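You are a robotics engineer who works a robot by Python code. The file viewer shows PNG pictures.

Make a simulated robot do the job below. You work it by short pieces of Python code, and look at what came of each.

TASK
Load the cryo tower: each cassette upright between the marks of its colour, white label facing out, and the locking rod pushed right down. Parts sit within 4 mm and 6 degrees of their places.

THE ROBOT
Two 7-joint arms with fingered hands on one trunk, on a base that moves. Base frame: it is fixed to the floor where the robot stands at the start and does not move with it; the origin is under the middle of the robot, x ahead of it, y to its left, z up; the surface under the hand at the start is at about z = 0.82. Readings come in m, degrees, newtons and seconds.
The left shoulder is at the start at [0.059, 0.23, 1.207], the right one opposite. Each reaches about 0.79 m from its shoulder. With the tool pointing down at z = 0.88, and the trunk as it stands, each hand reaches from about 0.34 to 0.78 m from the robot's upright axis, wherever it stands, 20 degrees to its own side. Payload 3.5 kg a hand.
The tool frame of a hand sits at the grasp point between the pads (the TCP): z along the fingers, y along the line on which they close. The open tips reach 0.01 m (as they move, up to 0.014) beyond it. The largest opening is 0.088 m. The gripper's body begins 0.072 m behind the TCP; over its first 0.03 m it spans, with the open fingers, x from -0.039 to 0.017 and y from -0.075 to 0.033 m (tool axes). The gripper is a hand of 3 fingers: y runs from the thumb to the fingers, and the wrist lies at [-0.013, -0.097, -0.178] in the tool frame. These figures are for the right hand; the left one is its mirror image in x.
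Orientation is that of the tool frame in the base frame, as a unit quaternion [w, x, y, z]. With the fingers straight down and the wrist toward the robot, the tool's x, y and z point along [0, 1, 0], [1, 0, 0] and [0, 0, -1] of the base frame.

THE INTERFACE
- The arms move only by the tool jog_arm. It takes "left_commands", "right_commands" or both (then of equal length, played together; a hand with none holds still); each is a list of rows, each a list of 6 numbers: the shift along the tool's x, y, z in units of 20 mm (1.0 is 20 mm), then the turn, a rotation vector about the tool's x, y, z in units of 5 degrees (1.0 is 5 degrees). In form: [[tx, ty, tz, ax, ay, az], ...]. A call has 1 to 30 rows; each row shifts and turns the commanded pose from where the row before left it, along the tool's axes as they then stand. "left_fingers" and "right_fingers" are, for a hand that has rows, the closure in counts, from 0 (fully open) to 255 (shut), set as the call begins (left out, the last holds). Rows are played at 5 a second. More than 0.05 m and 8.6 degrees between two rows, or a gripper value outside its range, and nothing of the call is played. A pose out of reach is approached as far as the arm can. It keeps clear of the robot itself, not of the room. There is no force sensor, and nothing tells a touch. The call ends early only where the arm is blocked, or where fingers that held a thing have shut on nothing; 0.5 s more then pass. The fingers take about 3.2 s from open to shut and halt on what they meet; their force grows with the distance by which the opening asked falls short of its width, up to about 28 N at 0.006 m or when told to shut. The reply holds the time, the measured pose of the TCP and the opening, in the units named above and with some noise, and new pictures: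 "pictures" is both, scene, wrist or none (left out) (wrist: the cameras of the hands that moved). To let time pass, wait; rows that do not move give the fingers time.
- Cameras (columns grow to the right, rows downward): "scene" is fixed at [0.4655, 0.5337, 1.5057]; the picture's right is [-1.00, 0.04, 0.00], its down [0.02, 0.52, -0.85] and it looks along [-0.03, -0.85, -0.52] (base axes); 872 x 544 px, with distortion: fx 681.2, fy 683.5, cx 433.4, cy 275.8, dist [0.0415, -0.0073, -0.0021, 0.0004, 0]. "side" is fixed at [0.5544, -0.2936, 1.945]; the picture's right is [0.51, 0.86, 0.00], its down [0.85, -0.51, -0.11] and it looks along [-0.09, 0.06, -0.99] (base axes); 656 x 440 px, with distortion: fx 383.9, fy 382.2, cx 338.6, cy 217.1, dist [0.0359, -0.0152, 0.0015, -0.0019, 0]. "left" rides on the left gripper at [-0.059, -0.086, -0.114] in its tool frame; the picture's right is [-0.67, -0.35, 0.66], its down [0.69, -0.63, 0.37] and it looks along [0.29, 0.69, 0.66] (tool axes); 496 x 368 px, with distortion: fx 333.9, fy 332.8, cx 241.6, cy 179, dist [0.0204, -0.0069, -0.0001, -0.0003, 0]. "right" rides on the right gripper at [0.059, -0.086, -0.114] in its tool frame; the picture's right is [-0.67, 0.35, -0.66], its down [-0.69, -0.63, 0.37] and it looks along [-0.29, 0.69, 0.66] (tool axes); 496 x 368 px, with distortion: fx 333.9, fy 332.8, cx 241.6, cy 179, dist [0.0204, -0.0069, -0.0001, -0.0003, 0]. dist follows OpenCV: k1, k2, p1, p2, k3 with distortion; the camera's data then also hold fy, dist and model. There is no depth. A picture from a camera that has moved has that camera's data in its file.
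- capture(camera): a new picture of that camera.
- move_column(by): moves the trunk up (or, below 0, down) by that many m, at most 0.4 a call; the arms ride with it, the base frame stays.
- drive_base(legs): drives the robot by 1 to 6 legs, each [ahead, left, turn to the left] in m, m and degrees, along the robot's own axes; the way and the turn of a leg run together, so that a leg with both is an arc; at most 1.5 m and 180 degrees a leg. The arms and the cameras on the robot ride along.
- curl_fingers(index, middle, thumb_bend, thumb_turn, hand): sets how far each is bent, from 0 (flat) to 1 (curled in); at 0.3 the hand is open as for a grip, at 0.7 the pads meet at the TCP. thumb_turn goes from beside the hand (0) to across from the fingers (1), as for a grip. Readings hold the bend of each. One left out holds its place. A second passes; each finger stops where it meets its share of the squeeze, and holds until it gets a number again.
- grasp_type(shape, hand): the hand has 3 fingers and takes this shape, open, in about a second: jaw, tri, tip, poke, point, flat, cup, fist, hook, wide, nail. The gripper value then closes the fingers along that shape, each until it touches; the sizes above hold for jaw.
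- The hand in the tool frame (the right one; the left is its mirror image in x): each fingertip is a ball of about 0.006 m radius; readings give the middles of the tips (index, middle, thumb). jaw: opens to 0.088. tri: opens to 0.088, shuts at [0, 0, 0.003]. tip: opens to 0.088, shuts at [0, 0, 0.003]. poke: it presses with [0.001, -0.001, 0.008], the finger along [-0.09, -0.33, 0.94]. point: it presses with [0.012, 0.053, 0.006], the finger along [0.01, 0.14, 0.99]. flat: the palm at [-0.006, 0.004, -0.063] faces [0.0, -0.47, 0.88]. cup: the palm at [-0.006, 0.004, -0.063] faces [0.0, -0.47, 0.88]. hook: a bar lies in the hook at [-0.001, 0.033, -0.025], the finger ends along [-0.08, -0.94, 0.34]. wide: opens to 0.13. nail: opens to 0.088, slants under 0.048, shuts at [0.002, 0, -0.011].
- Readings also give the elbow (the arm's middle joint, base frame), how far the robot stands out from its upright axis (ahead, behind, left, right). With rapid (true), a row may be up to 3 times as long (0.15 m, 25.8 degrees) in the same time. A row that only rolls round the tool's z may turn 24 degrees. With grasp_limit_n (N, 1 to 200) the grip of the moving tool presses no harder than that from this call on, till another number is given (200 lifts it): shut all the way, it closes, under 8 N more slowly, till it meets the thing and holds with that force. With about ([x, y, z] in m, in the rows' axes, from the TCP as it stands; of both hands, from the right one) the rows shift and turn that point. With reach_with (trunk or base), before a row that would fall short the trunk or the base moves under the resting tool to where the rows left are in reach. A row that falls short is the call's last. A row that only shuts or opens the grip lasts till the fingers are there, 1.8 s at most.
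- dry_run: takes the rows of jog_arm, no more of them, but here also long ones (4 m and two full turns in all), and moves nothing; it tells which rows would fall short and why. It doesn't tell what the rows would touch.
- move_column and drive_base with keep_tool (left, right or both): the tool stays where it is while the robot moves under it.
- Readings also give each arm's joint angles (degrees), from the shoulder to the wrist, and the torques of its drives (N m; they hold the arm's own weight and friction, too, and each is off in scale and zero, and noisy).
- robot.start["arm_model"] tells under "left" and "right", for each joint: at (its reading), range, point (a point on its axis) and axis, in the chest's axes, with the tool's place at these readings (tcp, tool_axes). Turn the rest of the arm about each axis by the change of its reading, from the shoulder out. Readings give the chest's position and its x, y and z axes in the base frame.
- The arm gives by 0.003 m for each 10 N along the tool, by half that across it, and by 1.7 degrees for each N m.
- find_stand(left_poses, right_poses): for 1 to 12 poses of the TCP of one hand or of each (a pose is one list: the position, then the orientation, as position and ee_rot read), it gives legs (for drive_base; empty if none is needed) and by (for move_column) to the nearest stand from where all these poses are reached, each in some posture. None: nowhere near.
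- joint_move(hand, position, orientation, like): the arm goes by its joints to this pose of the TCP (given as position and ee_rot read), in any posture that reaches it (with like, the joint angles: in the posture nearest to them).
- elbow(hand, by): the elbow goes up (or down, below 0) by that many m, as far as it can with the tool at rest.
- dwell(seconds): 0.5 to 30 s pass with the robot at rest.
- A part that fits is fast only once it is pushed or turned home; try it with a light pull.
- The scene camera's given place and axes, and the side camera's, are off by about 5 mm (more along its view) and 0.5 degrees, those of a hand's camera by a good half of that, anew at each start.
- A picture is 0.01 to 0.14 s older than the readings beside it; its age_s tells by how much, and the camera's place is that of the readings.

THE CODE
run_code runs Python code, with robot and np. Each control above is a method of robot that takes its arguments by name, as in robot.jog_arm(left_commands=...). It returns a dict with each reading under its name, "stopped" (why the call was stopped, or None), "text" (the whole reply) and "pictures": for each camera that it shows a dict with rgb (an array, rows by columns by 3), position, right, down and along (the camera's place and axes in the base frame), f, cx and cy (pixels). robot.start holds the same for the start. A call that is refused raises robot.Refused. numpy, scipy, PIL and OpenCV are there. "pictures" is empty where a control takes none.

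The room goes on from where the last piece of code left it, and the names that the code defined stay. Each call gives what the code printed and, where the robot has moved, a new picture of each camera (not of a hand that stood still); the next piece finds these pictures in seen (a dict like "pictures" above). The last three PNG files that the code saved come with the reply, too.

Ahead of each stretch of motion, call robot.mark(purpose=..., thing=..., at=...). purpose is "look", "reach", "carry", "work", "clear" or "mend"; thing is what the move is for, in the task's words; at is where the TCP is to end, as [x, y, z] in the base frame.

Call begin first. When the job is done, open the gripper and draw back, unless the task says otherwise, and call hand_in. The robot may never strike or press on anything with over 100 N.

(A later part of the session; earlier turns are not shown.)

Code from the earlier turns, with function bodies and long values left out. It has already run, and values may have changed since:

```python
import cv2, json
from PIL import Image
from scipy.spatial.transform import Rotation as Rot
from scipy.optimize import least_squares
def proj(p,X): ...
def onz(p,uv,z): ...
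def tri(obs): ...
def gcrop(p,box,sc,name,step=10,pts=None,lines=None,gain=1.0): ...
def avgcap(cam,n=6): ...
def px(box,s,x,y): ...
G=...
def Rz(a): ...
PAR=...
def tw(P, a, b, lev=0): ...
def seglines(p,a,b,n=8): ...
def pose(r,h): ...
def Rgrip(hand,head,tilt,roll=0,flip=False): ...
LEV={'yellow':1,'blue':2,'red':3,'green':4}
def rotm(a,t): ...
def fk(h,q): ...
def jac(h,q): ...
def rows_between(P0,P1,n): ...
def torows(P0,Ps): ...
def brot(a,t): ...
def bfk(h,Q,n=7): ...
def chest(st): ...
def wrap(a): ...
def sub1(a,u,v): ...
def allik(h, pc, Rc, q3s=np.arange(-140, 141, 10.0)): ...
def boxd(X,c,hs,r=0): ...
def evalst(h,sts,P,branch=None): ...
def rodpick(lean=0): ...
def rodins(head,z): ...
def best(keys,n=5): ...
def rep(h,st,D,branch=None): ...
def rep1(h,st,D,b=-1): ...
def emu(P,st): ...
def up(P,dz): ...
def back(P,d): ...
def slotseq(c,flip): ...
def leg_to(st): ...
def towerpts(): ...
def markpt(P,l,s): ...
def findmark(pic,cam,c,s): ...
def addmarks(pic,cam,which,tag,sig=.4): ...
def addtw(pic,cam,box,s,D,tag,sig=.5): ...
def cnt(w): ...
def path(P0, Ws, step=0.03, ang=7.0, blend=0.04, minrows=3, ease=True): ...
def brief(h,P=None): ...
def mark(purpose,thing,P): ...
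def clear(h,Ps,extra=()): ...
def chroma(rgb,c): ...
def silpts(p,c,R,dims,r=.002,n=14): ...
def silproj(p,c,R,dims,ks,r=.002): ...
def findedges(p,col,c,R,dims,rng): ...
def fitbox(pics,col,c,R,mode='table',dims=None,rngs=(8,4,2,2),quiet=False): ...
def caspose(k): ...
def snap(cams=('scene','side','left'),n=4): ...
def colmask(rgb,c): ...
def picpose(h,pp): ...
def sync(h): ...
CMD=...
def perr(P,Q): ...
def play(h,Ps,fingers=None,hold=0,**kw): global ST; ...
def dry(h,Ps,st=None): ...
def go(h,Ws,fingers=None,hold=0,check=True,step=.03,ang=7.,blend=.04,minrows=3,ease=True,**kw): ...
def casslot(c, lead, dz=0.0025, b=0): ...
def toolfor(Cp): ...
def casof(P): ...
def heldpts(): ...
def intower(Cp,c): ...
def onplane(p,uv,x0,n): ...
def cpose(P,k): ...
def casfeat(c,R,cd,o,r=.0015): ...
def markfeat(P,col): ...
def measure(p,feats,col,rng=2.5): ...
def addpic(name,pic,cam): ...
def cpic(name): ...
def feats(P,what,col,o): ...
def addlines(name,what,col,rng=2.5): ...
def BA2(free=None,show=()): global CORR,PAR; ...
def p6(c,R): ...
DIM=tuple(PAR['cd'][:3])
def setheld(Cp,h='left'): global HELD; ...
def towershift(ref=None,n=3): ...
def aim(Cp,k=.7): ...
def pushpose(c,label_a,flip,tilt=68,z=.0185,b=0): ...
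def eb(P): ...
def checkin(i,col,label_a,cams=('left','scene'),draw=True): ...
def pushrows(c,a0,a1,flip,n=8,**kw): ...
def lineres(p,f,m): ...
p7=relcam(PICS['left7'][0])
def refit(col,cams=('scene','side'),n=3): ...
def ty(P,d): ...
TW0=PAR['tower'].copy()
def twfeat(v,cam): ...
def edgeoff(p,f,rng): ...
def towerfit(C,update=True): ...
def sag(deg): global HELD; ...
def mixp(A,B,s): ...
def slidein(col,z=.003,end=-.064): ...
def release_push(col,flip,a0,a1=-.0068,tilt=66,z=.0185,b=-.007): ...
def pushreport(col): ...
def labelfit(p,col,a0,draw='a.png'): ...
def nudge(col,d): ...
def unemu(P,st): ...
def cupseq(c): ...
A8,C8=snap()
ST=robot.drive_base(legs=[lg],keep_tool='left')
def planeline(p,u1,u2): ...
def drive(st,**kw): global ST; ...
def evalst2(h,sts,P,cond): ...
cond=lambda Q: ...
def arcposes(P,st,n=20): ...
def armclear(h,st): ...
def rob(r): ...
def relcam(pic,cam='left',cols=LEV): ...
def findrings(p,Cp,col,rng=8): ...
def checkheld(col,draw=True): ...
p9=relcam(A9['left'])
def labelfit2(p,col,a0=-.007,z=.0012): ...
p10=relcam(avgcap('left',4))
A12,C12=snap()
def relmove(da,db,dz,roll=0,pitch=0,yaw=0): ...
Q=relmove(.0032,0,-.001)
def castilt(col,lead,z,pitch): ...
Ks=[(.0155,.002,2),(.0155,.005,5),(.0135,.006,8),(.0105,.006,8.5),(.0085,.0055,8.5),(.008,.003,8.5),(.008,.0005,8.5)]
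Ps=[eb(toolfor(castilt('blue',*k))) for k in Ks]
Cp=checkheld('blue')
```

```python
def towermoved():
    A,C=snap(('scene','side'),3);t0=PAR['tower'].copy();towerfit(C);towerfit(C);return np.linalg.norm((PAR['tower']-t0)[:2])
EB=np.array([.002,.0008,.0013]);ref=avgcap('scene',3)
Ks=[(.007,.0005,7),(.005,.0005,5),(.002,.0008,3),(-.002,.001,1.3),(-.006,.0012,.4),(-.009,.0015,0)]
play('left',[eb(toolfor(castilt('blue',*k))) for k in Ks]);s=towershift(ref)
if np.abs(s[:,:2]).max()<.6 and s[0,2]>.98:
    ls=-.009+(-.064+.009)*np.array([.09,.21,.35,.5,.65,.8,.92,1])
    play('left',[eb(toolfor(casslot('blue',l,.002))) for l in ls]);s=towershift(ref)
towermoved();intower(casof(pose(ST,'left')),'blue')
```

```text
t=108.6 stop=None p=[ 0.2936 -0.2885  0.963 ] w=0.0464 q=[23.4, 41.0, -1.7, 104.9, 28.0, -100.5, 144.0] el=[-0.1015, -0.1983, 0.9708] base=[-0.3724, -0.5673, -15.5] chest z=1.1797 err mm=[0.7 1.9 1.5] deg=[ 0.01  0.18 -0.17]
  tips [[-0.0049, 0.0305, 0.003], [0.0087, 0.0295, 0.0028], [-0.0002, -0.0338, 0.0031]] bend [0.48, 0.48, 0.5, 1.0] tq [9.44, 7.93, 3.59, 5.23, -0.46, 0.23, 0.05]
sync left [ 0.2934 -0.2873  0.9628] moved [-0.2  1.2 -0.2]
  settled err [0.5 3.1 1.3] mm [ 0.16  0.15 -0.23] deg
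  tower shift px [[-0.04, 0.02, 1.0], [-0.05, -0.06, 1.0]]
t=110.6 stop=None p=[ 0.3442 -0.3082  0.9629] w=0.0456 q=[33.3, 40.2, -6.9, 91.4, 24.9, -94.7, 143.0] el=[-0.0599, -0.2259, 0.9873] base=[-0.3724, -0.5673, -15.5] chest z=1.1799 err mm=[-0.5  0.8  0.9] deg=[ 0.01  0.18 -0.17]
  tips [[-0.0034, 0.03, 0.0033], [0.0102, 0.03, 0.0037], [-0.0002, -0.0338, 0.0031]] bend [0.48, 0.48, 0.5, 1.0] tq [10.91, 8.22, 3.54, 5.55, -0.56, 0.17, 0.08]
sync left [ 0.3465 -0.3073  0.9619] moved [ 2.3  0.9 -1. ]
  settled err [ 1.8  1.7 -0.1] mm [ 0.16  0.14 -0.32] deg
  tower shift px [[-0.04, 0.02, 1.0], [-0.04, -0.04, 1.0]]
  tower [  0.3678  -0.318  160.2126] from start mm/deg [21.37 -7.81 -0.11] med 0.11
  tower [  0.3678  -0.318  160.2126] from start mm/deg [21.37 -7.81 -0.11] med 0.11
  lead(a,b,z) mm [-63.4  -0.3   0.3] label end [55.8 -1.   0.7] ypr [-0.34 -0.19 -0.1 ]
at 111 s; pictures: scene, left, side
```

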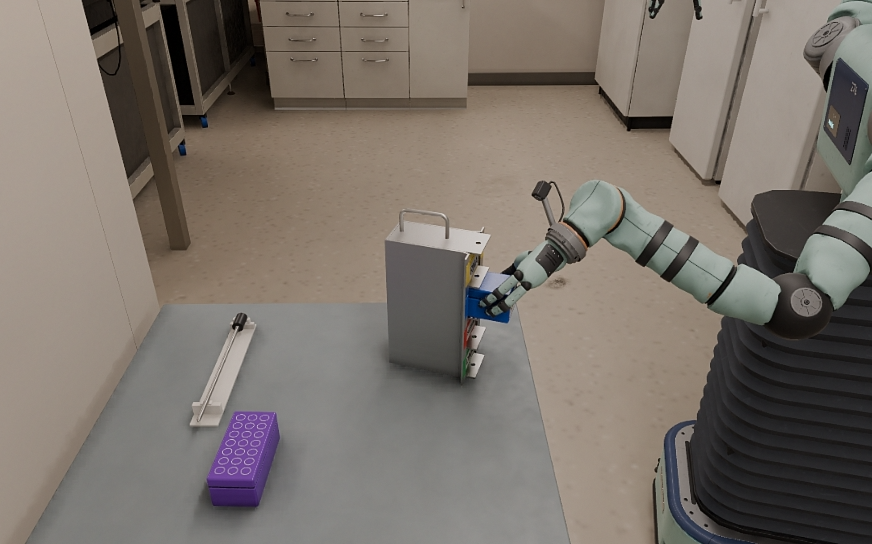

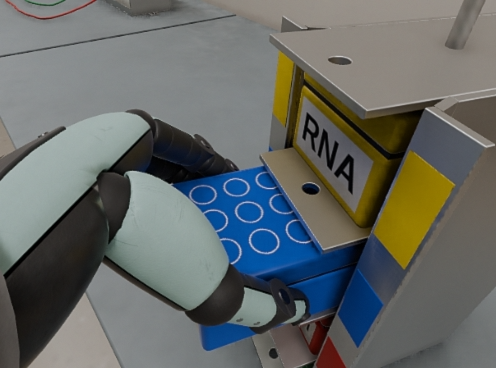

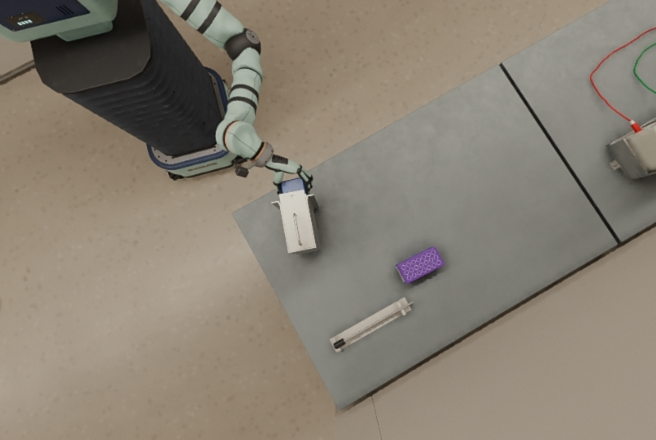

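```python
A13,C13=snap()
EB=np.array([.0015,.0012,.001])
release_push('blue',False,.0558,a1=-.0042,tilt=66,z=.023,b=.007)
p14=relcam(avgcap('left',4))
for c_ in LEV: labelfit2(p14,c_)
```

```text
t=111.9 stop=None p=[ 0.3439 -0.3082  0.9633] w=0.0733 q=[33.2, 40.2, -6.9, 91.5, 24.9, -94.7, 143.0] el=[-0.0599, -0.2259, 0.9873] base=[-0.3724, -0.5673, -15.5] chest z=1.1799 err mm=[-0.8  0.8  1.3] deg=[ 0.    0.14 -0.19]
  tips [[-0.0058, 0.0414, 0.0028], [0.0089, 0.0425, 0.0049], [0.0, -0.0435, 0.0025]] bend [0.37, 0.38, 0.37, 0.98] tq [10.39, 8.4, 3.43, 4.67, -0.31, 0.19, 0.0]
sync left [ 0.3461 -0.3074  0.9622] moved [ 2.2  0.8 -1.1]
  settled err [1.4 1.6 0.2] mm [ 0.16  0.08 -0.3 ] deg
t=113.3 stop=None p=[ 0.2963 -0.2932  0.9608] w=0.0728 q=[21.1, 42.0, -2.7, 105.7, 24.2, -93.0, 146.6] el=[-0.1101, -0.1949, 0.9683] base=[-0.3724, -0.5673, -15.5] chest z=1.1797 err mm=[0.8 0.5 0.3] deg=[ 0.   -0.04  0.05]
  tips [[-0.0058, 0.0414, 0.0028], [0.0089, 0.0425, 0.0049], [0.0, -0.0435, 0.0025]] bend [0.38, 0.38, 0.37, 0.98] tq [8.77, 8.1, 4.1, 4.74, -0.29, 0.18, -0.01]
sync left [ 0.2965 -0.2923  0.9627] moved [0.2 0.9 1.9]
  settled err [1.  1.4 2.1] mm [-0.11 -0.04 -0.16] deg
t=117.0 stop=None p=[ 0.3578 -0.3242  0.9537] w=0.014 q=[27.2, 33.7, -4.5, 90.3, 0.7, -69.5, 149.1] el=[-0.0878, -0.2404, 0.9544] base=[-0.3724, -0.5673, -15.5] chest z=1.1796 err mm=[ 0.1 -0.6  0.2] deg=[ 0.16 -0.09 -0.14]
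  tips [[-0.0048, 0.0129, 0.0033], [0.0091, 0.0131, 0.0031], [-0.0003, -0.0145, 0.0028]] bend [0.64, 0.63, 0.64, 1.0] tq [10.16, 7.1, 3.5, 5.17, -0.37, 0.22, 0.02]
sync left [ 0.3588 -0.323   0.9544] moved [1.  1.2 0.7]
  settled err [1.  0.5 0.8] mm [ 0.07 -0.01 -0.17] deg
  tower shift px [[-0.01, 0.02, 1.0], [0.03, -0.07, 1.0]]
  tower [  0.3678  -0.318  160.2165] from start mm/deg [21.36 -7.81 -0.11] med 0.12
  tower moved (a,b) mm [0.01 0.   0.  ]
[array([ 0.0018, -0.0051,  0.0259]), array([ 0.0076, -0.0053,  0.0133]), array([0.0041, 0.0223, 0.0219])]
  relcam [-0.2  1.2 -0.1] [-0.03 -0.04  0.02] {'yellow': 56, 'blue': 39, 'red': 10, 'green': 6} med 0.15
blue label a,b,z mm [-7.5 -2.3  0.3] n [10, 6, 7, 2] med 0.32
  relcam [-0.2  1.2 -0.1] [-0.04 -0.04  0.02] {'yellow': 58, 'blue': 39, 'red': 10, 'green': 6} med 0.16
yellow label a,b mm [-4.9 -1.6] n [10, 10, 10, 0] med 0.13
blue label a,b mm [-6.6 -1.5] n [10, 5, 6, 2] med 0.23
red label a,b mm [-5.8 -1. ] n [0, 6, 7, 0] med 0.1
green label a,b mm [-8.3 -1. ] n [2, 0, 0, 1] med 0.51
at 117 s; pictures: scene, left, side, a.png
```

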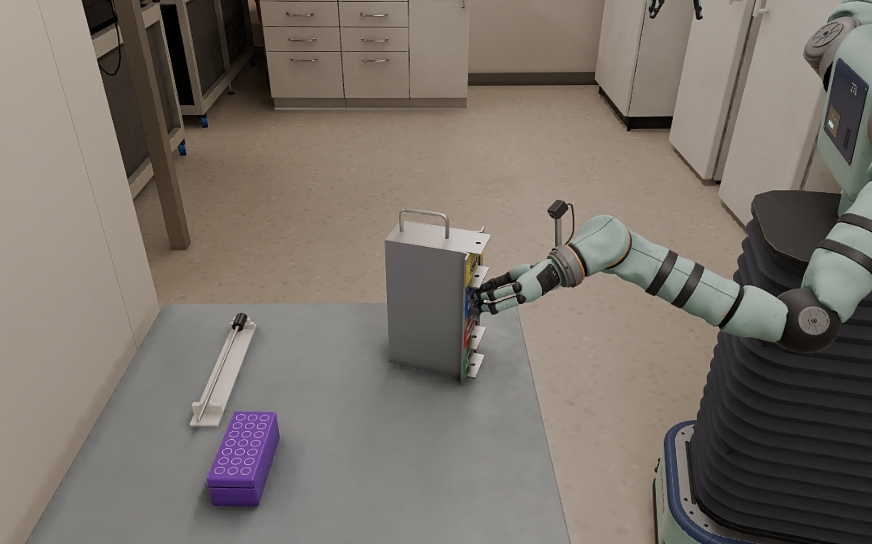

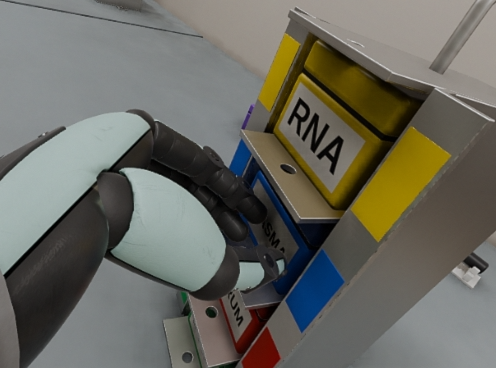

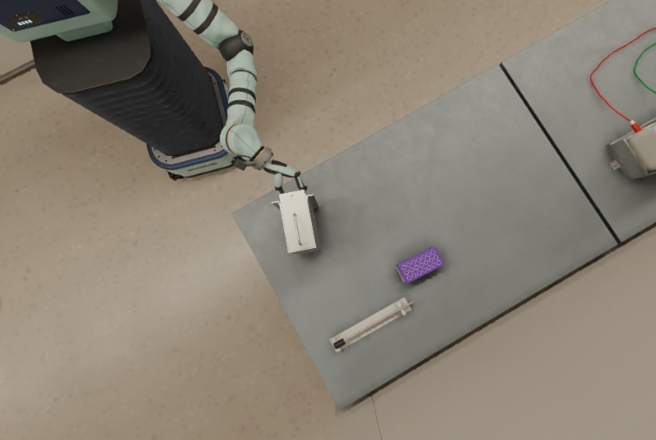

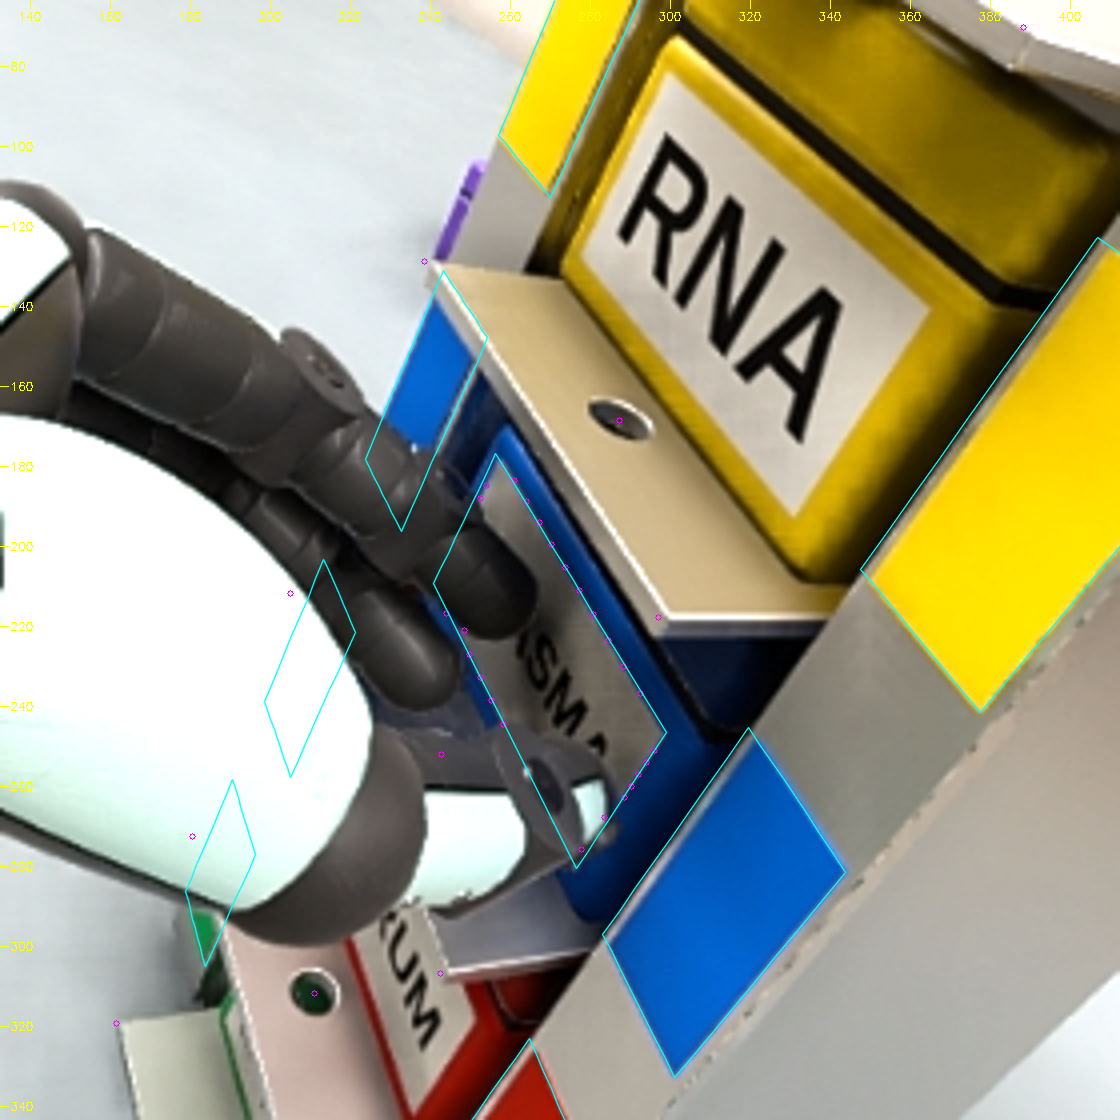

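```python
def retower(p,told):
    tn=PAR['tower'];M=Rz(tn[2]-told[2]);q=dict(p);q['position']=M@(p['position']-[told[0],told[1],0])+[tn[0],tn[1],0]
    for k in('right','down','along'): q[k]=M@p[k]
    return q
told=[.3512,-.3149,161.72]
V={'p9':retower(p9,told),'p10':retower(p10,told),'tilt':LASTC['left'],'p13':relcam(A13['left']),'p14':p14,'p7':retower(p7,TW0)}
use={'yellow':['p9','tilt','p13','p14','p10','p7'],'blue':['p14'],'red':['p10','tilt','p14'],'green':['p10','tilt']}
for col,vs in use.items():
    x=np.array([-.0065,-.0005,.001,0]);mk=lambda x:(casslot(col,x[0]-DIM[0],x[2],x[1])[0],Rz(PAR['tower'][2]))
    for rng in(5,3):
        ms={v:measure(V[v],{k:f for k,f in casfeat(*mk(x),PAR['cd'],V[v]['position']).items() if k[0]=='lab'},col,rng) for v in vs}
        s=least_squares(lambda x:np.concatenate([rob(lineres(V[v],casfeat(*mk(x),PAR['cd'],V[v]['position']),ms[v])/.7) for v in vs]+[[x[1]/.001,(x[2]-.0008)/.0005,x[3]]]),x,x_scale=.001);x=s.x
    print(col,np.round(x[:3]*1000,1),{v:len(m) for v,m in ms.items()},round(float(np.median(np.abs(s.fun)))*.7,2))
gcrop(V['p13'],(250,10,440,270),4,'a.png',20,pts=proj(V['p13'],towerpts()),gain=1.3)
o_=tw(PAR,0,0,0)
th=np.linspace(0,2*np.pi,25);U=proj(V['p13'],o_+[0,0,.0008]+.0035*np.c_[np.cos(th),np.sin(th),0*th])
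gcrop(V['p13'],(315,40,370,80),16,'b.png',10,lines=list(zip(U[:-1],U[1:])),gain=1.3)
```

```text
relcam [ 0.1  0.7 -0.6] [-0.04 -0.08 -0.12] {'yellow': 45, 'blue': 23, 'red': 10, 'green': 1} med 0.2
yellow [-4.5 -0.1  1.4] {'p9': 9, 'tilt': 22, 'p13': 30, 'p14': 32, 'p10': 16, 'p7': 15} 0.24
blue [-7.1 -1.8  0.7] {'p14': 24} 0.2
red [-6.6 -1.2  1.4] {'p10': 24, 'tilt': 10, 'p14': 13} 0.46
green [-7.3 -0.6  0.5] {'p10': 14, 'tilt': 11} 0.3
at 117 s; pictures: a.png, b.png
```

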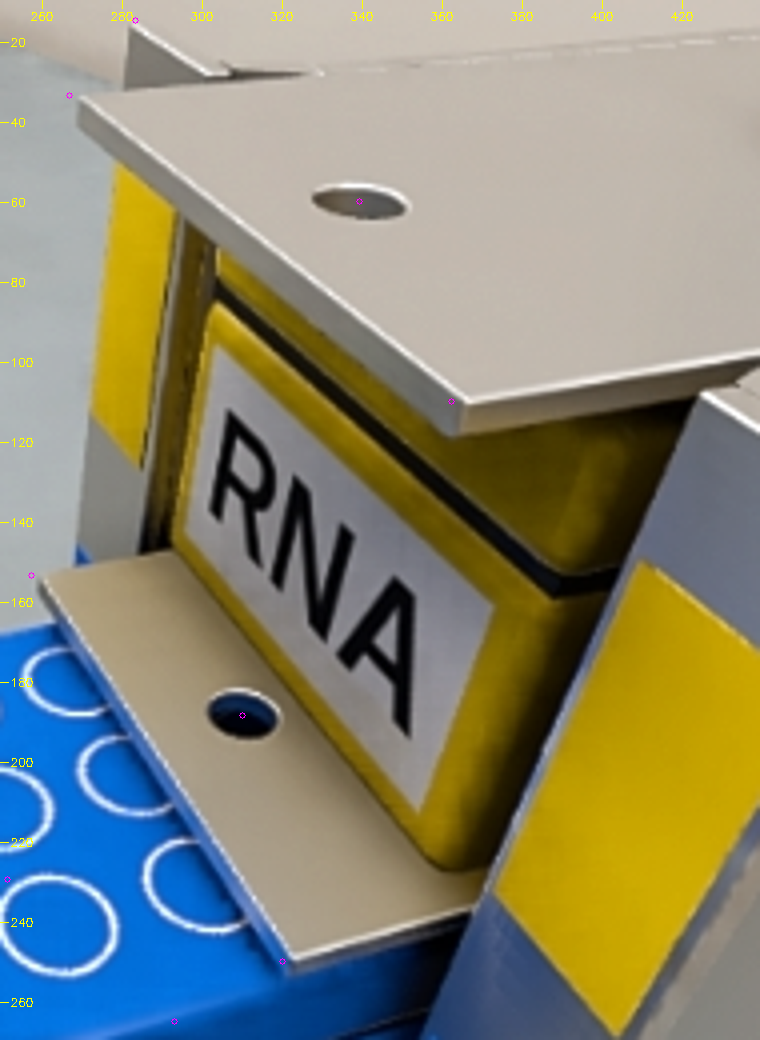

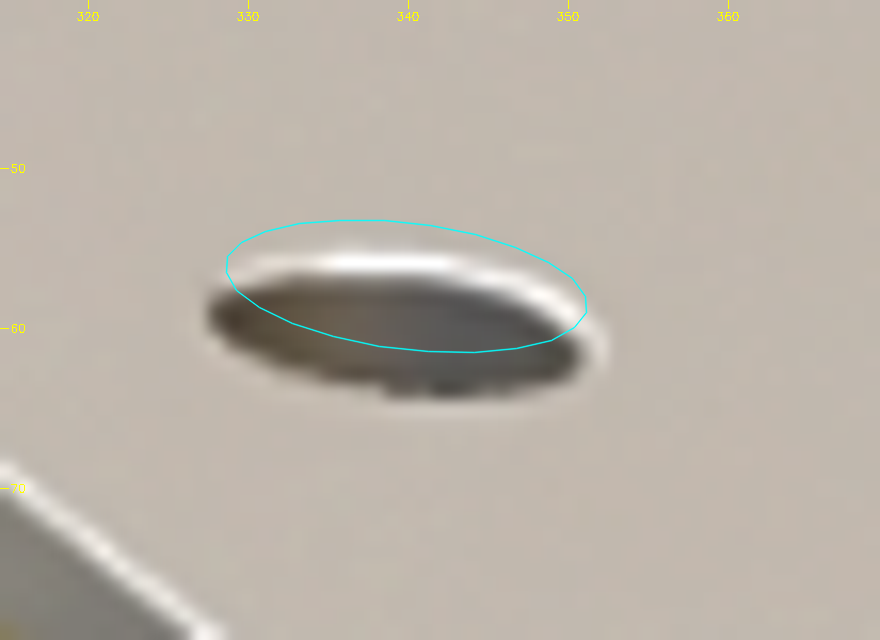

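```python
def shelfview(p,l,s=.0001):
    a=np.arange(.016,-.016,-s);b=np.arange(-.036,.036,s);Aa,Bb=np.meshgrid(a[::-1],b,indexing='ij')
    X=tw(PAR,0,0,l)+np.stack([Aa,Bb,0*Aa],-1).reshape(-1,3)@Rz(PAR['tower'][2]).T;U=proj(p,X).reshape(*Aa.shape,2).astype(np.float32)
    im=cv2.remap(p['rgb'],U[...,0],U[...,1],cv2.INTER_CUBIC);im=np.clip(im*1.7,0,255).astype(np.uint8)
    for mm in range(-14,15,2):
        y=int((mm/1000+.016)/s);cv2.line(im,(0,y),(12 if mm else 720,y),(255,255,0),1);cv2.line(im,(354,y),(366,y),(255,255,0),1);cv2.putText(im,str(mm),(14,y+4),0,.4,(255,255,0),1)
    d=(p['position']-tw(PAR,0,0,l))@Rz(PAR['tower'][2]);cv2.putText(im,'lev %d elev %d'%(l,np.degrees(np.arctan2(d[2],d[0]))),(560,310),0,.5,(255,0,255),1)
    return im
Image.fromarray(np.vstack([np.hstack([shelfview(V['p13'],1),shelfview(V['p14'],1)]),np.hstack([shelfview(V['tilt'],1),shelfview(V['p14'],3)]),np.hstack([shelfview(V['p10'],4),shelfview(V['tilt'],4)])])).save('a.png')
```

```text
at 117 s; pictures: a.png
```

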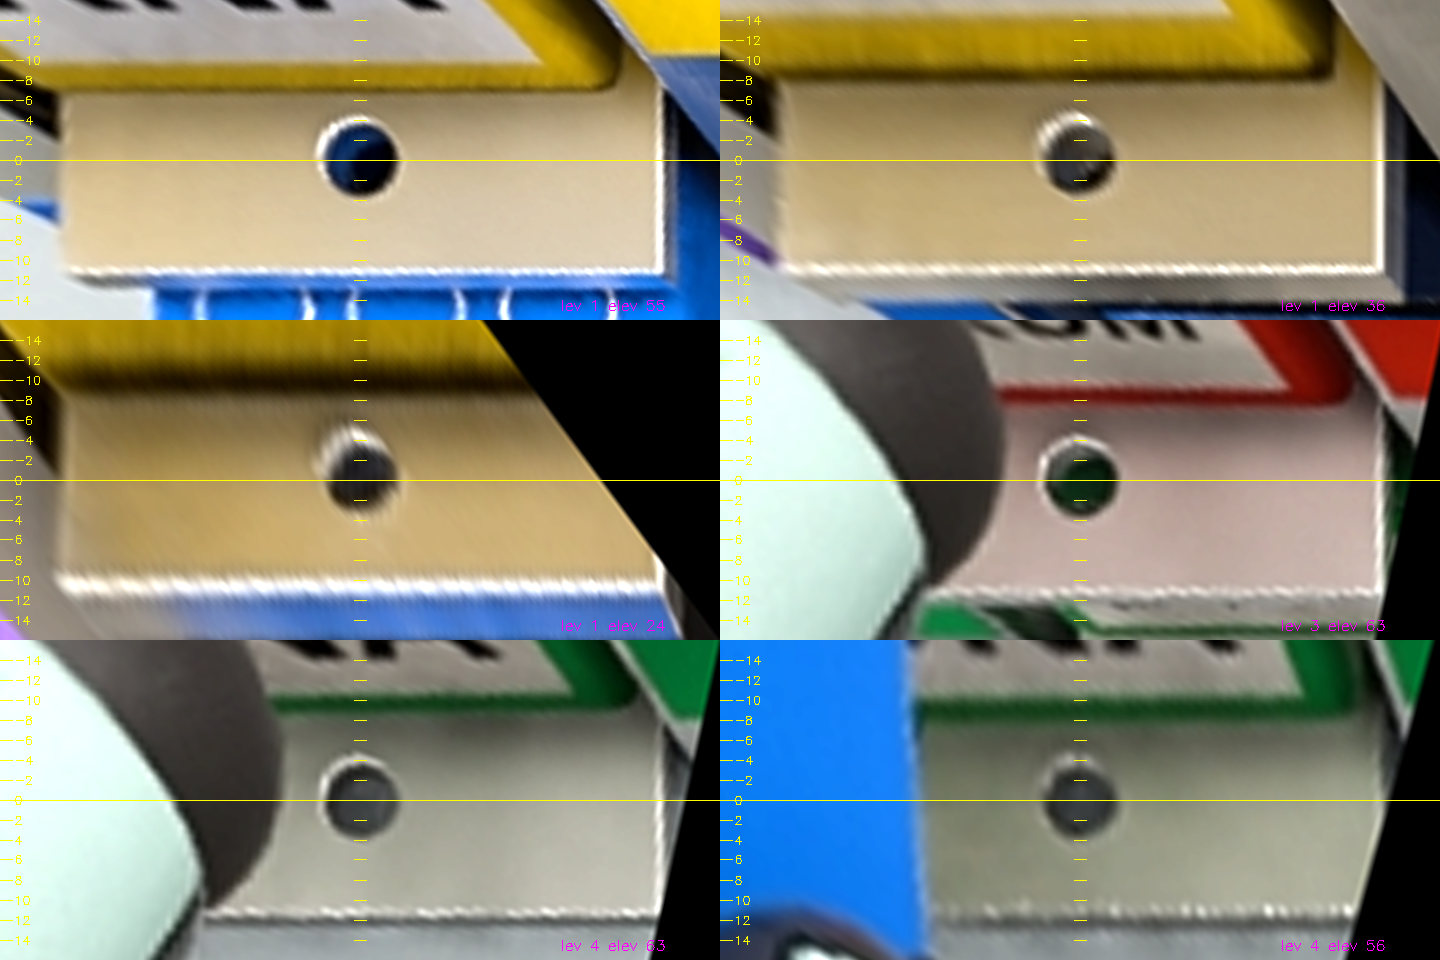

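```python
gcrop(C12['left'],(300,45,380,110),12,'a.png',10,gain=1.3)
gcrop(C12['left'],(45,75,135,120),11,'b.png',10,gain=1.3)
A,C=snap(('scene','side'));gcrop(C['scene'],(220,305,265,340),20,'c.png',10,gain=1.3)
sts=[(x,y,a,0) for x in(-.4,-.35,-.3,-.25,-.2) for y in(-.55,-.45,-.35,-.25,-.15,-.05,.05) for a in(-60,-50,-40,-30,-15)]
for hd in(-25,-40,-55):
    RES={k:evalst2('left',sts,rodins(hd,z),cond) for k,z in(('hi',.26),('mid',.14),('lo',.02))}
    s=np.min([RES[k][0] for k in RES],0);print('heading',hd);best(list(RES),3)
    d=np.array([np.hypot(t[0]-.02,t[1]+.16) for t in sts]);ii=[i for i in np.argsort(d) if s[i]>=20][:3]
    for i in ii: print('  near',sts[i],round(s[i]),[np.round(RES[k][1][i]).astype(int).tolist() for k in('hi','lo')])
```

```text
heading -25
(-0.4, -0.55, -30, 0) 38 [41, 38, 40]
(-0.4, -0.55, -15, 0) 37 [49, 43, 37]
(-0.35, -0.55, -15, 0) 33 [41, 38, 33]
  near (-0.35, -0.35, -30, 0) 23 [[60, 10, 20, 108, -14, -88, 125], [28, 7, 10, 104, -35, -61, 149]]
  near (-0.35, -0.35, -40, 0) 24 [[50, 30, 20, 117, 2, -103, 137], [20, 9, 20, 113, -31, -62, 145]]
  near (-0.4, -0.15, -60, 0) 23 [[58, 25, 30, 99, -28, -86, 132], [36, 3, 40, 96, -57, -54, 149]]
heading -40
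(-0.4, -0.55, -15, 0) 52 [57, 52, 54]
(-0.4, -0.55, -30, 0) 42 [45, 42, 48]
(-0.35, -0.55, -15, 0) 40 [43, 40, 46]
  near (-0.3, -0.15, -50, 0) 22 [[54, 25, 10, 117, 0, -108, 143], [22, 6, 10, 113, -36, -66, 150]]
  near (-0.25, -0.35, -15, 0) 22 [[59, 12, 0, 119, 14, -102, 138], [22, 7, -10, 115, -20, -58, 141]]
  near (-0.35, -0.15, -50, 0) 24 [[57, 19, 20, 108, -9, -91, 130], [28, 4, 20, 104, -37, -55, 142]]
heading -55
(-0.4, -0.55, -15, 0) 61 [64, 62, 61]
(-0.4, -0.45, -15, 0) 55 [59, 58, 55]
(-0.4, -0.55, -30, 0) 51 [54, 51, 57]
  near (-0.25, -0.25, -15, 0) 27 [[63, 16, -10, 110, 22, -92, 143], [31, 12, -20, 106, -13, -53, 145]]
  near (-0.25, -0.05, -50, 0) 23 [[59, 10, 10, 113, -5, -96, 131], [25, 6, 0, 109, -32, -63, 149]]
  near (-0.3, -0.15, -50, 0) 21 [[52, 24, 20, 121, 16, -100, 130], [16, 17, 10, 117, -15, -58, 143]]
at 117 s; pictures: a.png, b.png, c.png
```

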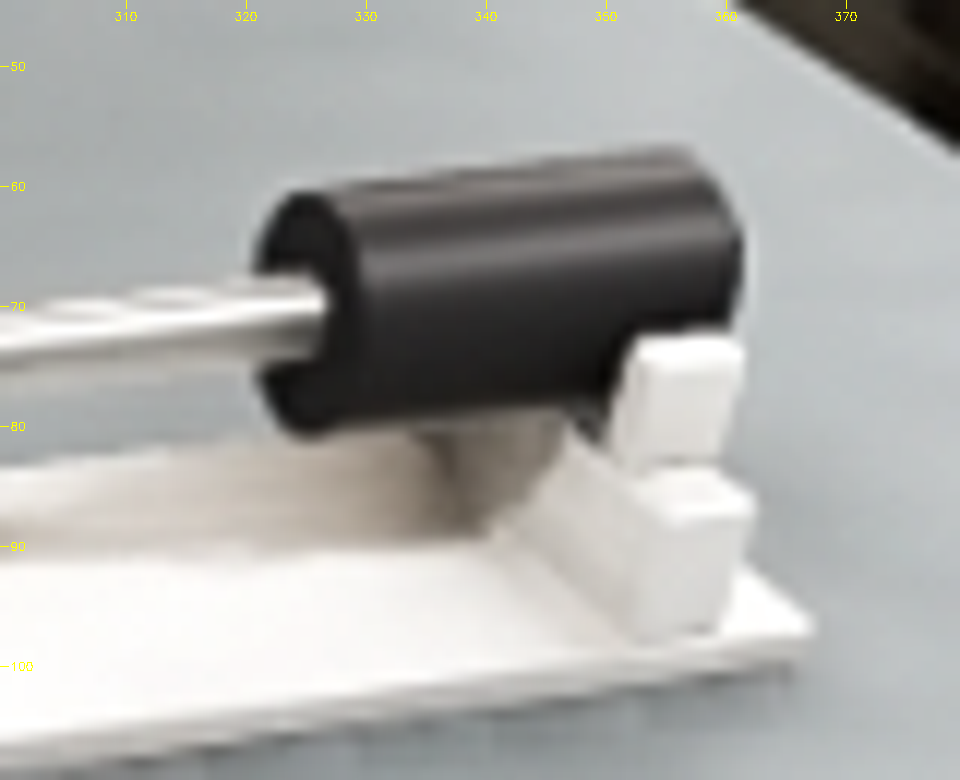

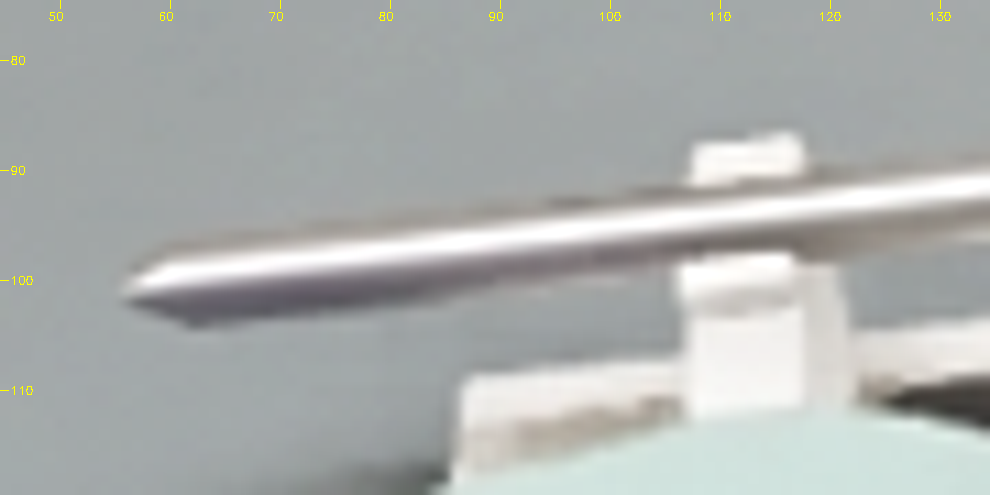

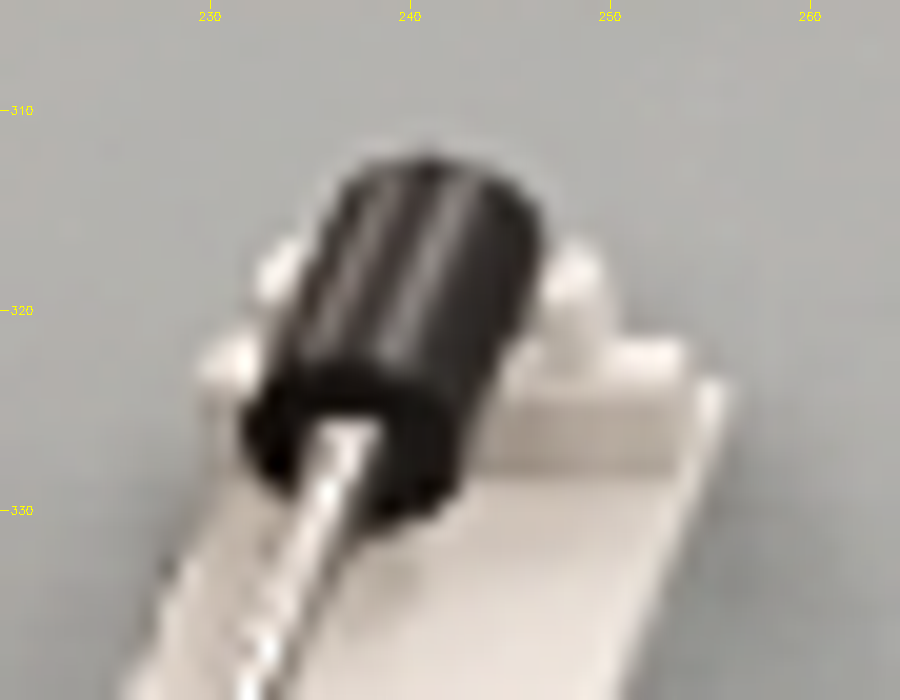

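```python
kb,e=tri([(C12['left'],px((300,45),12,306,315)),(C['scene'],px((220,305),20,351,446))]);print('knob base',kb,e)
kb2,e=tri([(C8['left'],px((400,40),12,440,401)),(C['scene'],px((220,305),20,351,446)),(C['side'],G['knobbase']['side'])]);print('knob base',kb2,e)
rt,e=tri([(C12['left'],px((45,75),11,120,298)),(C['scene'],G['rodtip']['scene']),(C['side'],G['rodtip']['side'])]);print('tip',rt,e)
kb=(kb+kb2)/2;RL=np.linalg.norm(rt-kb);ru=(rt-kb)/RL;print(RL,ru)
nx=np.cross(ru,[0,0,1])
for nm_,xy,off in(('knob top',(310,192),0),('knob bot',(312,438),0),('knob end top',(688,145),0),('knob end side',(745,250),-.009),('cheek near',(637,340),-.010),('cheek far',(728,335),-.010),('rod t',(100,288),0),('rod b',(106,384),0)):
    X=onplane(C12['left'],px((300,45),12,*xy),kb+nx*off,nx);print(nm_,round((X-kb)@ru,4),round(X[2]-kb[2],4))
print('cheek lateral',[(onz(C['scene'],px((220,305),20,*xy),kb[2]-.001)-kb)@np.array([nx,ru]).T for xy in((545,270),(600,270),(260,270))])
def rodpick(d=.012,dz=.003):
    x=np.array([ru[0],ru[1],0]);x/=np.linalg.norm(x);z=np.array([0,0,-1.]);return kb-ru*d+[0,0,dz],np.array([x,np.cross(z,x),z]).T
Prod=rodpick()
for B in[(.02,-.165,-50,0),(.02,-.25,-45,0),(.02,-.3,-45,0),(.03,-.35,-35,0),(0,-.3,-50,0)]:
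    s_=evalst2('left',[B],Prod,cond);print(B,[np.round(v[0],2) for v in s_])
```

```text
knob base [ 0.755  -0.4039  0.8421] [0.0005, 0.0005]
knob base [ 0.7542 -0.4036  0.8425] [0.0013, 0.001, 0.0005]
tip [ 0.7632 -0.1805  0.8421] [0.0005, 0.0004, 0.0007]
0.22341682034439575 [ 0.0387  0.9993 -0.0007]
knob top 0.0014 0.01
knob bot -0.0026 -0.0096
knob end top -0.0293 0.0104
knob end side -0.03 0.006
cheek near -0.0221 0.0004
cheek far -0.0298 -0.0001
rod t 0.0171 0.0044
rod b 0.0154 -0.0032
cheek lateral [array([-0.0096, -0.0259]), array([-0.0142, -0.0259]), array([ 0.0145, -0.0257])]
(0.02, -0.165, -50, 0) [np.float64(15.25), array([ 72.39,  46.93, -80.  ,  48.15,  72.33, -67.93,  99.47]), np.float64(0.18), np.float64(0.03), array([ 0.52, -0.17,  1.12])]
(0.02, -0.25, -45, 0) [np.float64(17.54), array([ 69.91,  55.21, -80.  ,  63.21,  69.21, -67.76, 102.36]), np.float64(0.19), np.float64(0.04), array([ 0.53, -0.17,  1.13])]
(0.02, -0.3, -45, 0) [np.float64(18.87), array([  88.86,   60.99, -120.  ,   72.69,   75.6 ,  -48.  ,  112.03]), np.float64(0.19), np.float64(0.04), array([ 0.53, -0.21,  1.2 ])]
(0.03, -0.35, -35, 0) [np.float64(15.98), array([  95.54,   50.03, -130.  ,   70.13,   78.65,  -40.35,  109.63]), np.float64(0.17), np.float64(0.03), array([ 0.52, -0.24,  1.21])]
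(0, -0.3, -50, 0) [np.float64(17.0), array([  91.45,   65.2 , -130.  ,   72.27,   77.24,  -40.46,  111.56]), np.float64(0.19), np.float64(0.03), array([ 0.52, -0.24,  1.22])]
at 117 s; pictures: none, as the robot has not moved
```

```python
Prod=rodpick(.010,.002);B=(.02,-.22,-47,0)
P0_=CMD['left'];Pn=(P0_[0]+Rz(PAR['tower'][2])@[-.0012,0,0],P0_[1])
Pret=eb(pushpose('blue',.035,False,60,.03,.005))
Pk=(np.array([.21,-.185,.99]),Rgrip('left',-61,15))
Ar=arcposes(Pk,B);print(clear('left',Ar),[np.round(P[0][:2],2).tolist() for P in Ar[::4]])
Ps=path(Pn,[Pret,Pk],step=.035,blend=.02);print(len(Ps),clear('left',Ps[1:]))
Pup=(np.array([.70,-.25,1.15]),Rgrip('left',-80,70))
for E_,hd in[((-.35,-.35,-25,0),-50),((-.3,-.2,-35,0),-55),((-.37,-.45,-20,0),-45)]:
    Pv=(np.array([.68,-.16,1.29]),Rgrip('left',hd+B[2]-E_[2],90))
    print(E_,dry('left',[Pret,Pk]+[emu(P,B) for P in(up(Prod,.05),Prod,up(Prod,.07),Pup,Pv)]+[emu(rodins(hd,z),E_) for z in(.25,.15,.02)]))
```

```text
{} [[0.21, -0.18], [0.31, -0.17], [0.41, -0.16], [0.52, -0.16], [0.62, -0.17], [0.72, -0.2]]
12 {'tower': (0.022, 0, [0.0, 0.05, 0.0])}
(-0.35, -0.35, -25, 0) every row is in reach
(-0.3, -0.2, -35, 0) every row is in reach
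(-0.37, -0.45, -20, 0) every row is in reach
at 117 s; pictures: scene, side
```

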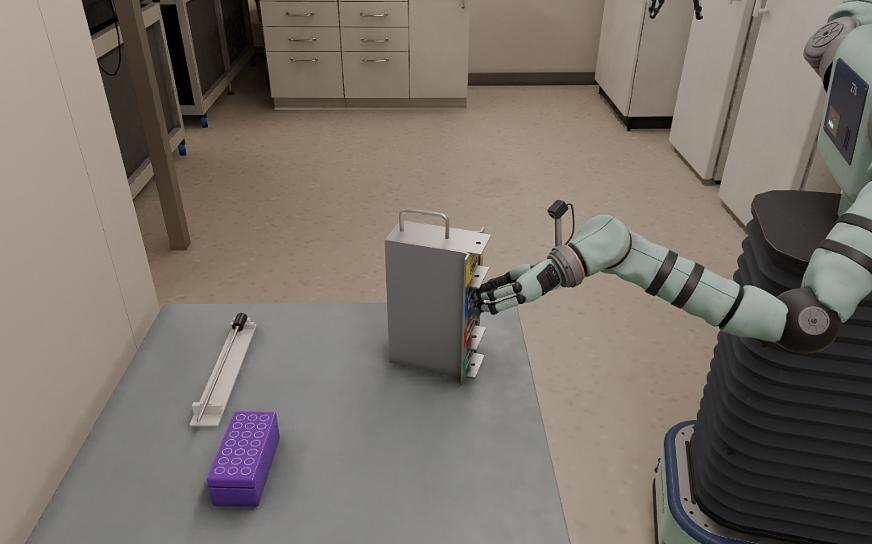

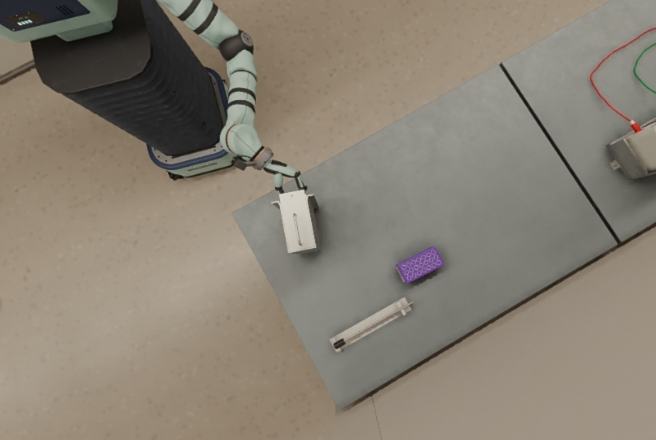

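```python
mark('work','blue cassette',Pn);play('left',rows_between(P0_,Pn,2))
towermoved();labelfit2(relcam(avgcap('left',3)),'blue')
mark('reach','locking rod',Prod)
assert go('left',[Pret,Pk],step=.035,blend=.02,fingers=cnt(.038))
cl=clear('left',arcposes(pose(ST,'left'),B),armclear('left',B));print(cl);assert not cl
EB=np.array([.001,.0008,.0015])
drive(B)
Pp=eb(up(Prod,.04))
print(dry('left',path(CMD['left'],[Pp],step=.035)+[eb(Prod)]))
```

```text
t=117.5 stop=None p=[ 0.3586 -0.3226  0.9547] w=0.0141 q=[27.3, 33.7, -4.4, 90.1, 0.8, -69.5, 149.0] el=[-0.0901, -0.241, 0.9509] base=[-0.3724, -0.5673, -15.5] chest z=1.1796 err mm=[-0.3  1.4  1.2] deg=[ 0.18  0.01 -0.15]
  tips [[-0.0048, 0.0129, 0.0033], [0.0091, 0.0131, 0.0031], [-0.0003, -0.0145, 0.0028]] bend [0.64, 0.63, 0.64, 1.0] tq [10.08, 7.79, 3.52, 5.94, -0.27, 0.33, 0.0]
sync left [ 0.3587 -0.3216  0.9551] moved [0.1 1.  0.4]
  settled err [-0.2  2.3  1.6] mm [ 0.27 -0.05 -0.1 ] deg
  tower [  0.3678  -0.318  160.2269] from start mm/deg [21.35 -7.83 -0.1 ] med 0.12
  tower [  0.3678  -0.318  160.2269] from start mm/deg [21.35 -7.83 -0.1 ] med 0.12
  relcam [0.8 1.7 0.2] [-0.16 -0.06 -0.03] {'yellow': 58, 'blue': 40, 'red': 10, 'green': 3} med 0.14
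blue label a,b mm [-7.  -1.7] n [10, 3, 7, 3] med 0.26
t=120.2 stop=None p=[ 0.2107 -0.1852  0.9917] w=0.036 q=[2.3, 73.9, 14.5, 105.8, 77.5, -85.8, 87.5] el=[-0.1652, -0.0769, 1.0977] base=[-0.3724, -0.5673, -15.5] chest z=1.1793 err mm=[ 0.7 -0.2  1.7] deg=[-0.01 -0.35 -0.21]
  tips [[-0.0055, 0.0248, 0.0032], [0.0089, 0.0251, 0.0029], [0.0006, -0.0253, 0.0035]] bend [0.52, 0.53, 0.54, 1.0] tq [5.21, 12.82, 5.49, 2.14, -0.13, 0.26, 0.05]
sync left [ 0.2124 -0.1839  0.9914] moved [ 1.7  1.3 -0.3]
  settled err [2.4 1.1 1.4] mm [ 0.01 -0.28 -0.24] deg
{}
[0.0207, -0.2256, -47.5] None None
sync left [ 0.7219 -0.2111  0.9925] moved [2.2 0.6 0.2]
left [ 4.7 -1.1  2.5] mm [-0.04 -0.23 -0.26] deg
sync right [-0.0618 -0.7839  1.1992] moved [-1.  -0.9 -0. ]
right [ 1.6 -0.7  1.2] mm [ 0.12  0.08 -0.18] deg
every row is in reach
at 123 s; pictures: scene, right, left, side
```

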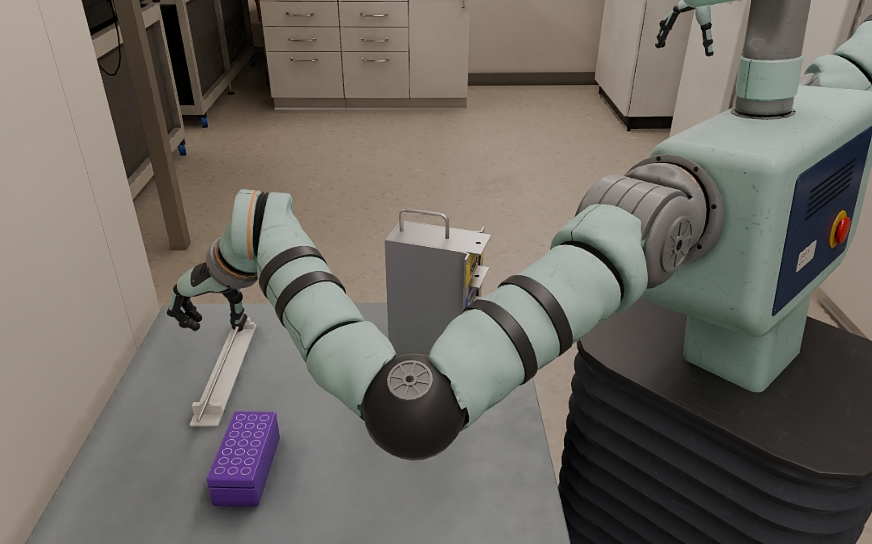

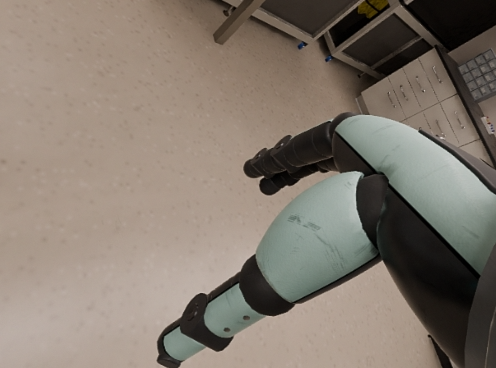

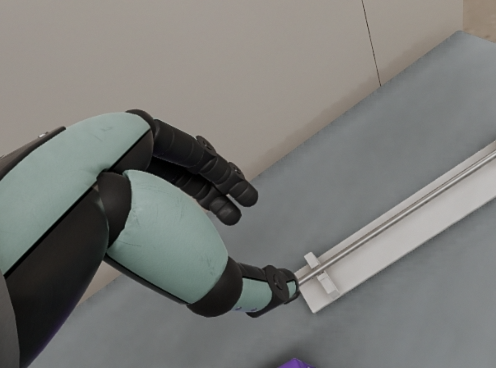

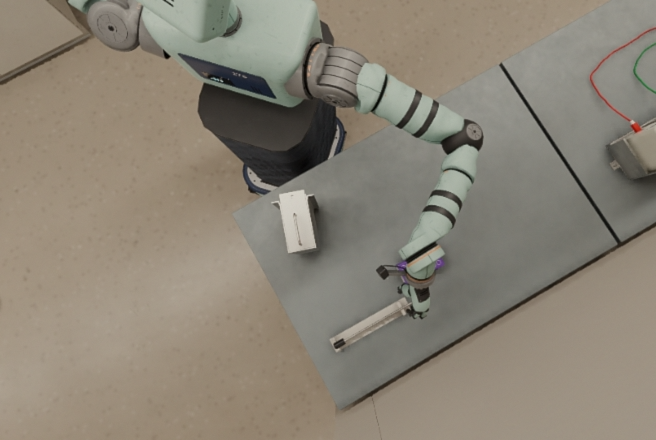

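```python
def simarm(h,Ps):
    q=np.array(ST[h+'_joint angles'],float);cp=np.array(ST['chest position']);cR=np.array(ST['chest axes']).T;out=[]
    for P in Ps:
        for it in range(6):
            p,R,pts,J=jac(h,q);e=np.r_[cR.T@(P[0]-cp)-p,Rot.from_matrix(cR.T@P[1]@R.T).as_rotvec()];q=q+np.degrees(J.T@np.linalg.solve(J@J.T+1e-5*np.eye(6),e))
        X=pts@cR.T+cp;out.append((np.round(q),X[3],armgap(X[1],X[3],X[5])))
    return out
def armgap(s,e,w):
    X=np.r_[np.linspace(s,e,15),np.linspace(e,w,15)];tl=(X-tw(PAR,0,0))@Rz(PAR['tower'][2])
    return round(float(min(boxd(tl,cc,hh).min() for cc,hh in(([-.059,0,-.11],[.0715,.034,.111]),([-.004,0,-.11],[.002,.052,.111]),([-.08,0,.015],[.04,.004,.02]))))-.05,3)
Pp=eb(up(Prod,.07));Ps=path(CMD['left'],[Pp],step=.035)
print(ST['left_elbow'],simarm('left',Ps+[eb(Prod)])[-2:])
go('left',[Pp],step=.035)
print(simarm('left',[Pp]+rows_between(Pp,eb(Prod),3))[::3])
A,C=snap()
def knoblines(p,kb,ru):
    e1=np.cross(ru,[0.3,0.1,1]);e1/=np.linalg.norm(e1);e2=np.cross(ru,e1);th=np.linspace(0,2*np.pi,25);L=[]
    for d in(0,-.03): U=proj(p,kb+ru*d+.009*(np.outer(np.cos(th),e1)+np.outer(np.sin(th),e2)));L+=list(zip(U[:-1],U[1:]))
    m=np.cross(ru,kb-p['position']);m/=np.linalg.norm(m)
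    for s in(-1,1): L+=seglines(p,kb+s*m*.009,kb+s*m*.009-ru*.03)+seglines(p,kb+s*m*.0025,kb+s*m*.0025+ru*(RL-.004))+seglines(p,kb+ru*RL,kb+s*m*.0025+ru*(RL-.004))
    return L
gcrop(C['left'],(250,180,420,330),6,'a.png',20,lines=knoblines(C['left'],kb,ru),gain=1.3)
```

```text
[0.4604, 0.0824, 1.0966] [(array([ 52.,  47., -29.,  69.,  55., -97.,  92.]), array([ 0.5129, -0.1509,  1.063 ]), 0.055), (array([ 50.,  44., -32.,  61.,  48., -85.,  90.]), array([ 0.5011, -0.1575,  1.0409]), 0.043)]
t=125.6 stop=None p=[ 0.7507 -0.4133  0.9157] w=0.036 q=[51.8, 47.5, -27.1, 70.5, 56.1, -99.3, 93.0] el=[0.5117, -0.149, 1.0568] base=[0.0205, -0.2257, -47.5] chest z=1.1794 err mm=[-2.5  1.3  2.9] deg=[0.09 0.24 0.27]
  tips [[-0.0055, 0.0248, 0.0032], [0.0089, 0.0251, 0.0029], [0.0006, -0.0253, 0.0035]] bend [0.52, 0.53, 0.54, 1.0] tq [12.75, 7.89, 4.33, 3.85, -0.25, 0.25, 0.01]
sync left [ 0.7529 -0.4139  0.9159] moved [ 2.2 -0.6  0.2]
  settled err [-0.3  0.7  3.1] mm [-0.    0.31  0.28] deg
[(array([ 52.,  47., -28.,  69.,  55., -98.,  92.]), array([ 0.5129, -0.1511,  1.0609]), 0.055), (array([ 50.,  43., -32.,  62.,  48., -85.,  90.]), array([ 0.5012, -0.1572,  1.0393]), 0.043)]
at 126 s; pictures: scene, left, side, a.png
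```

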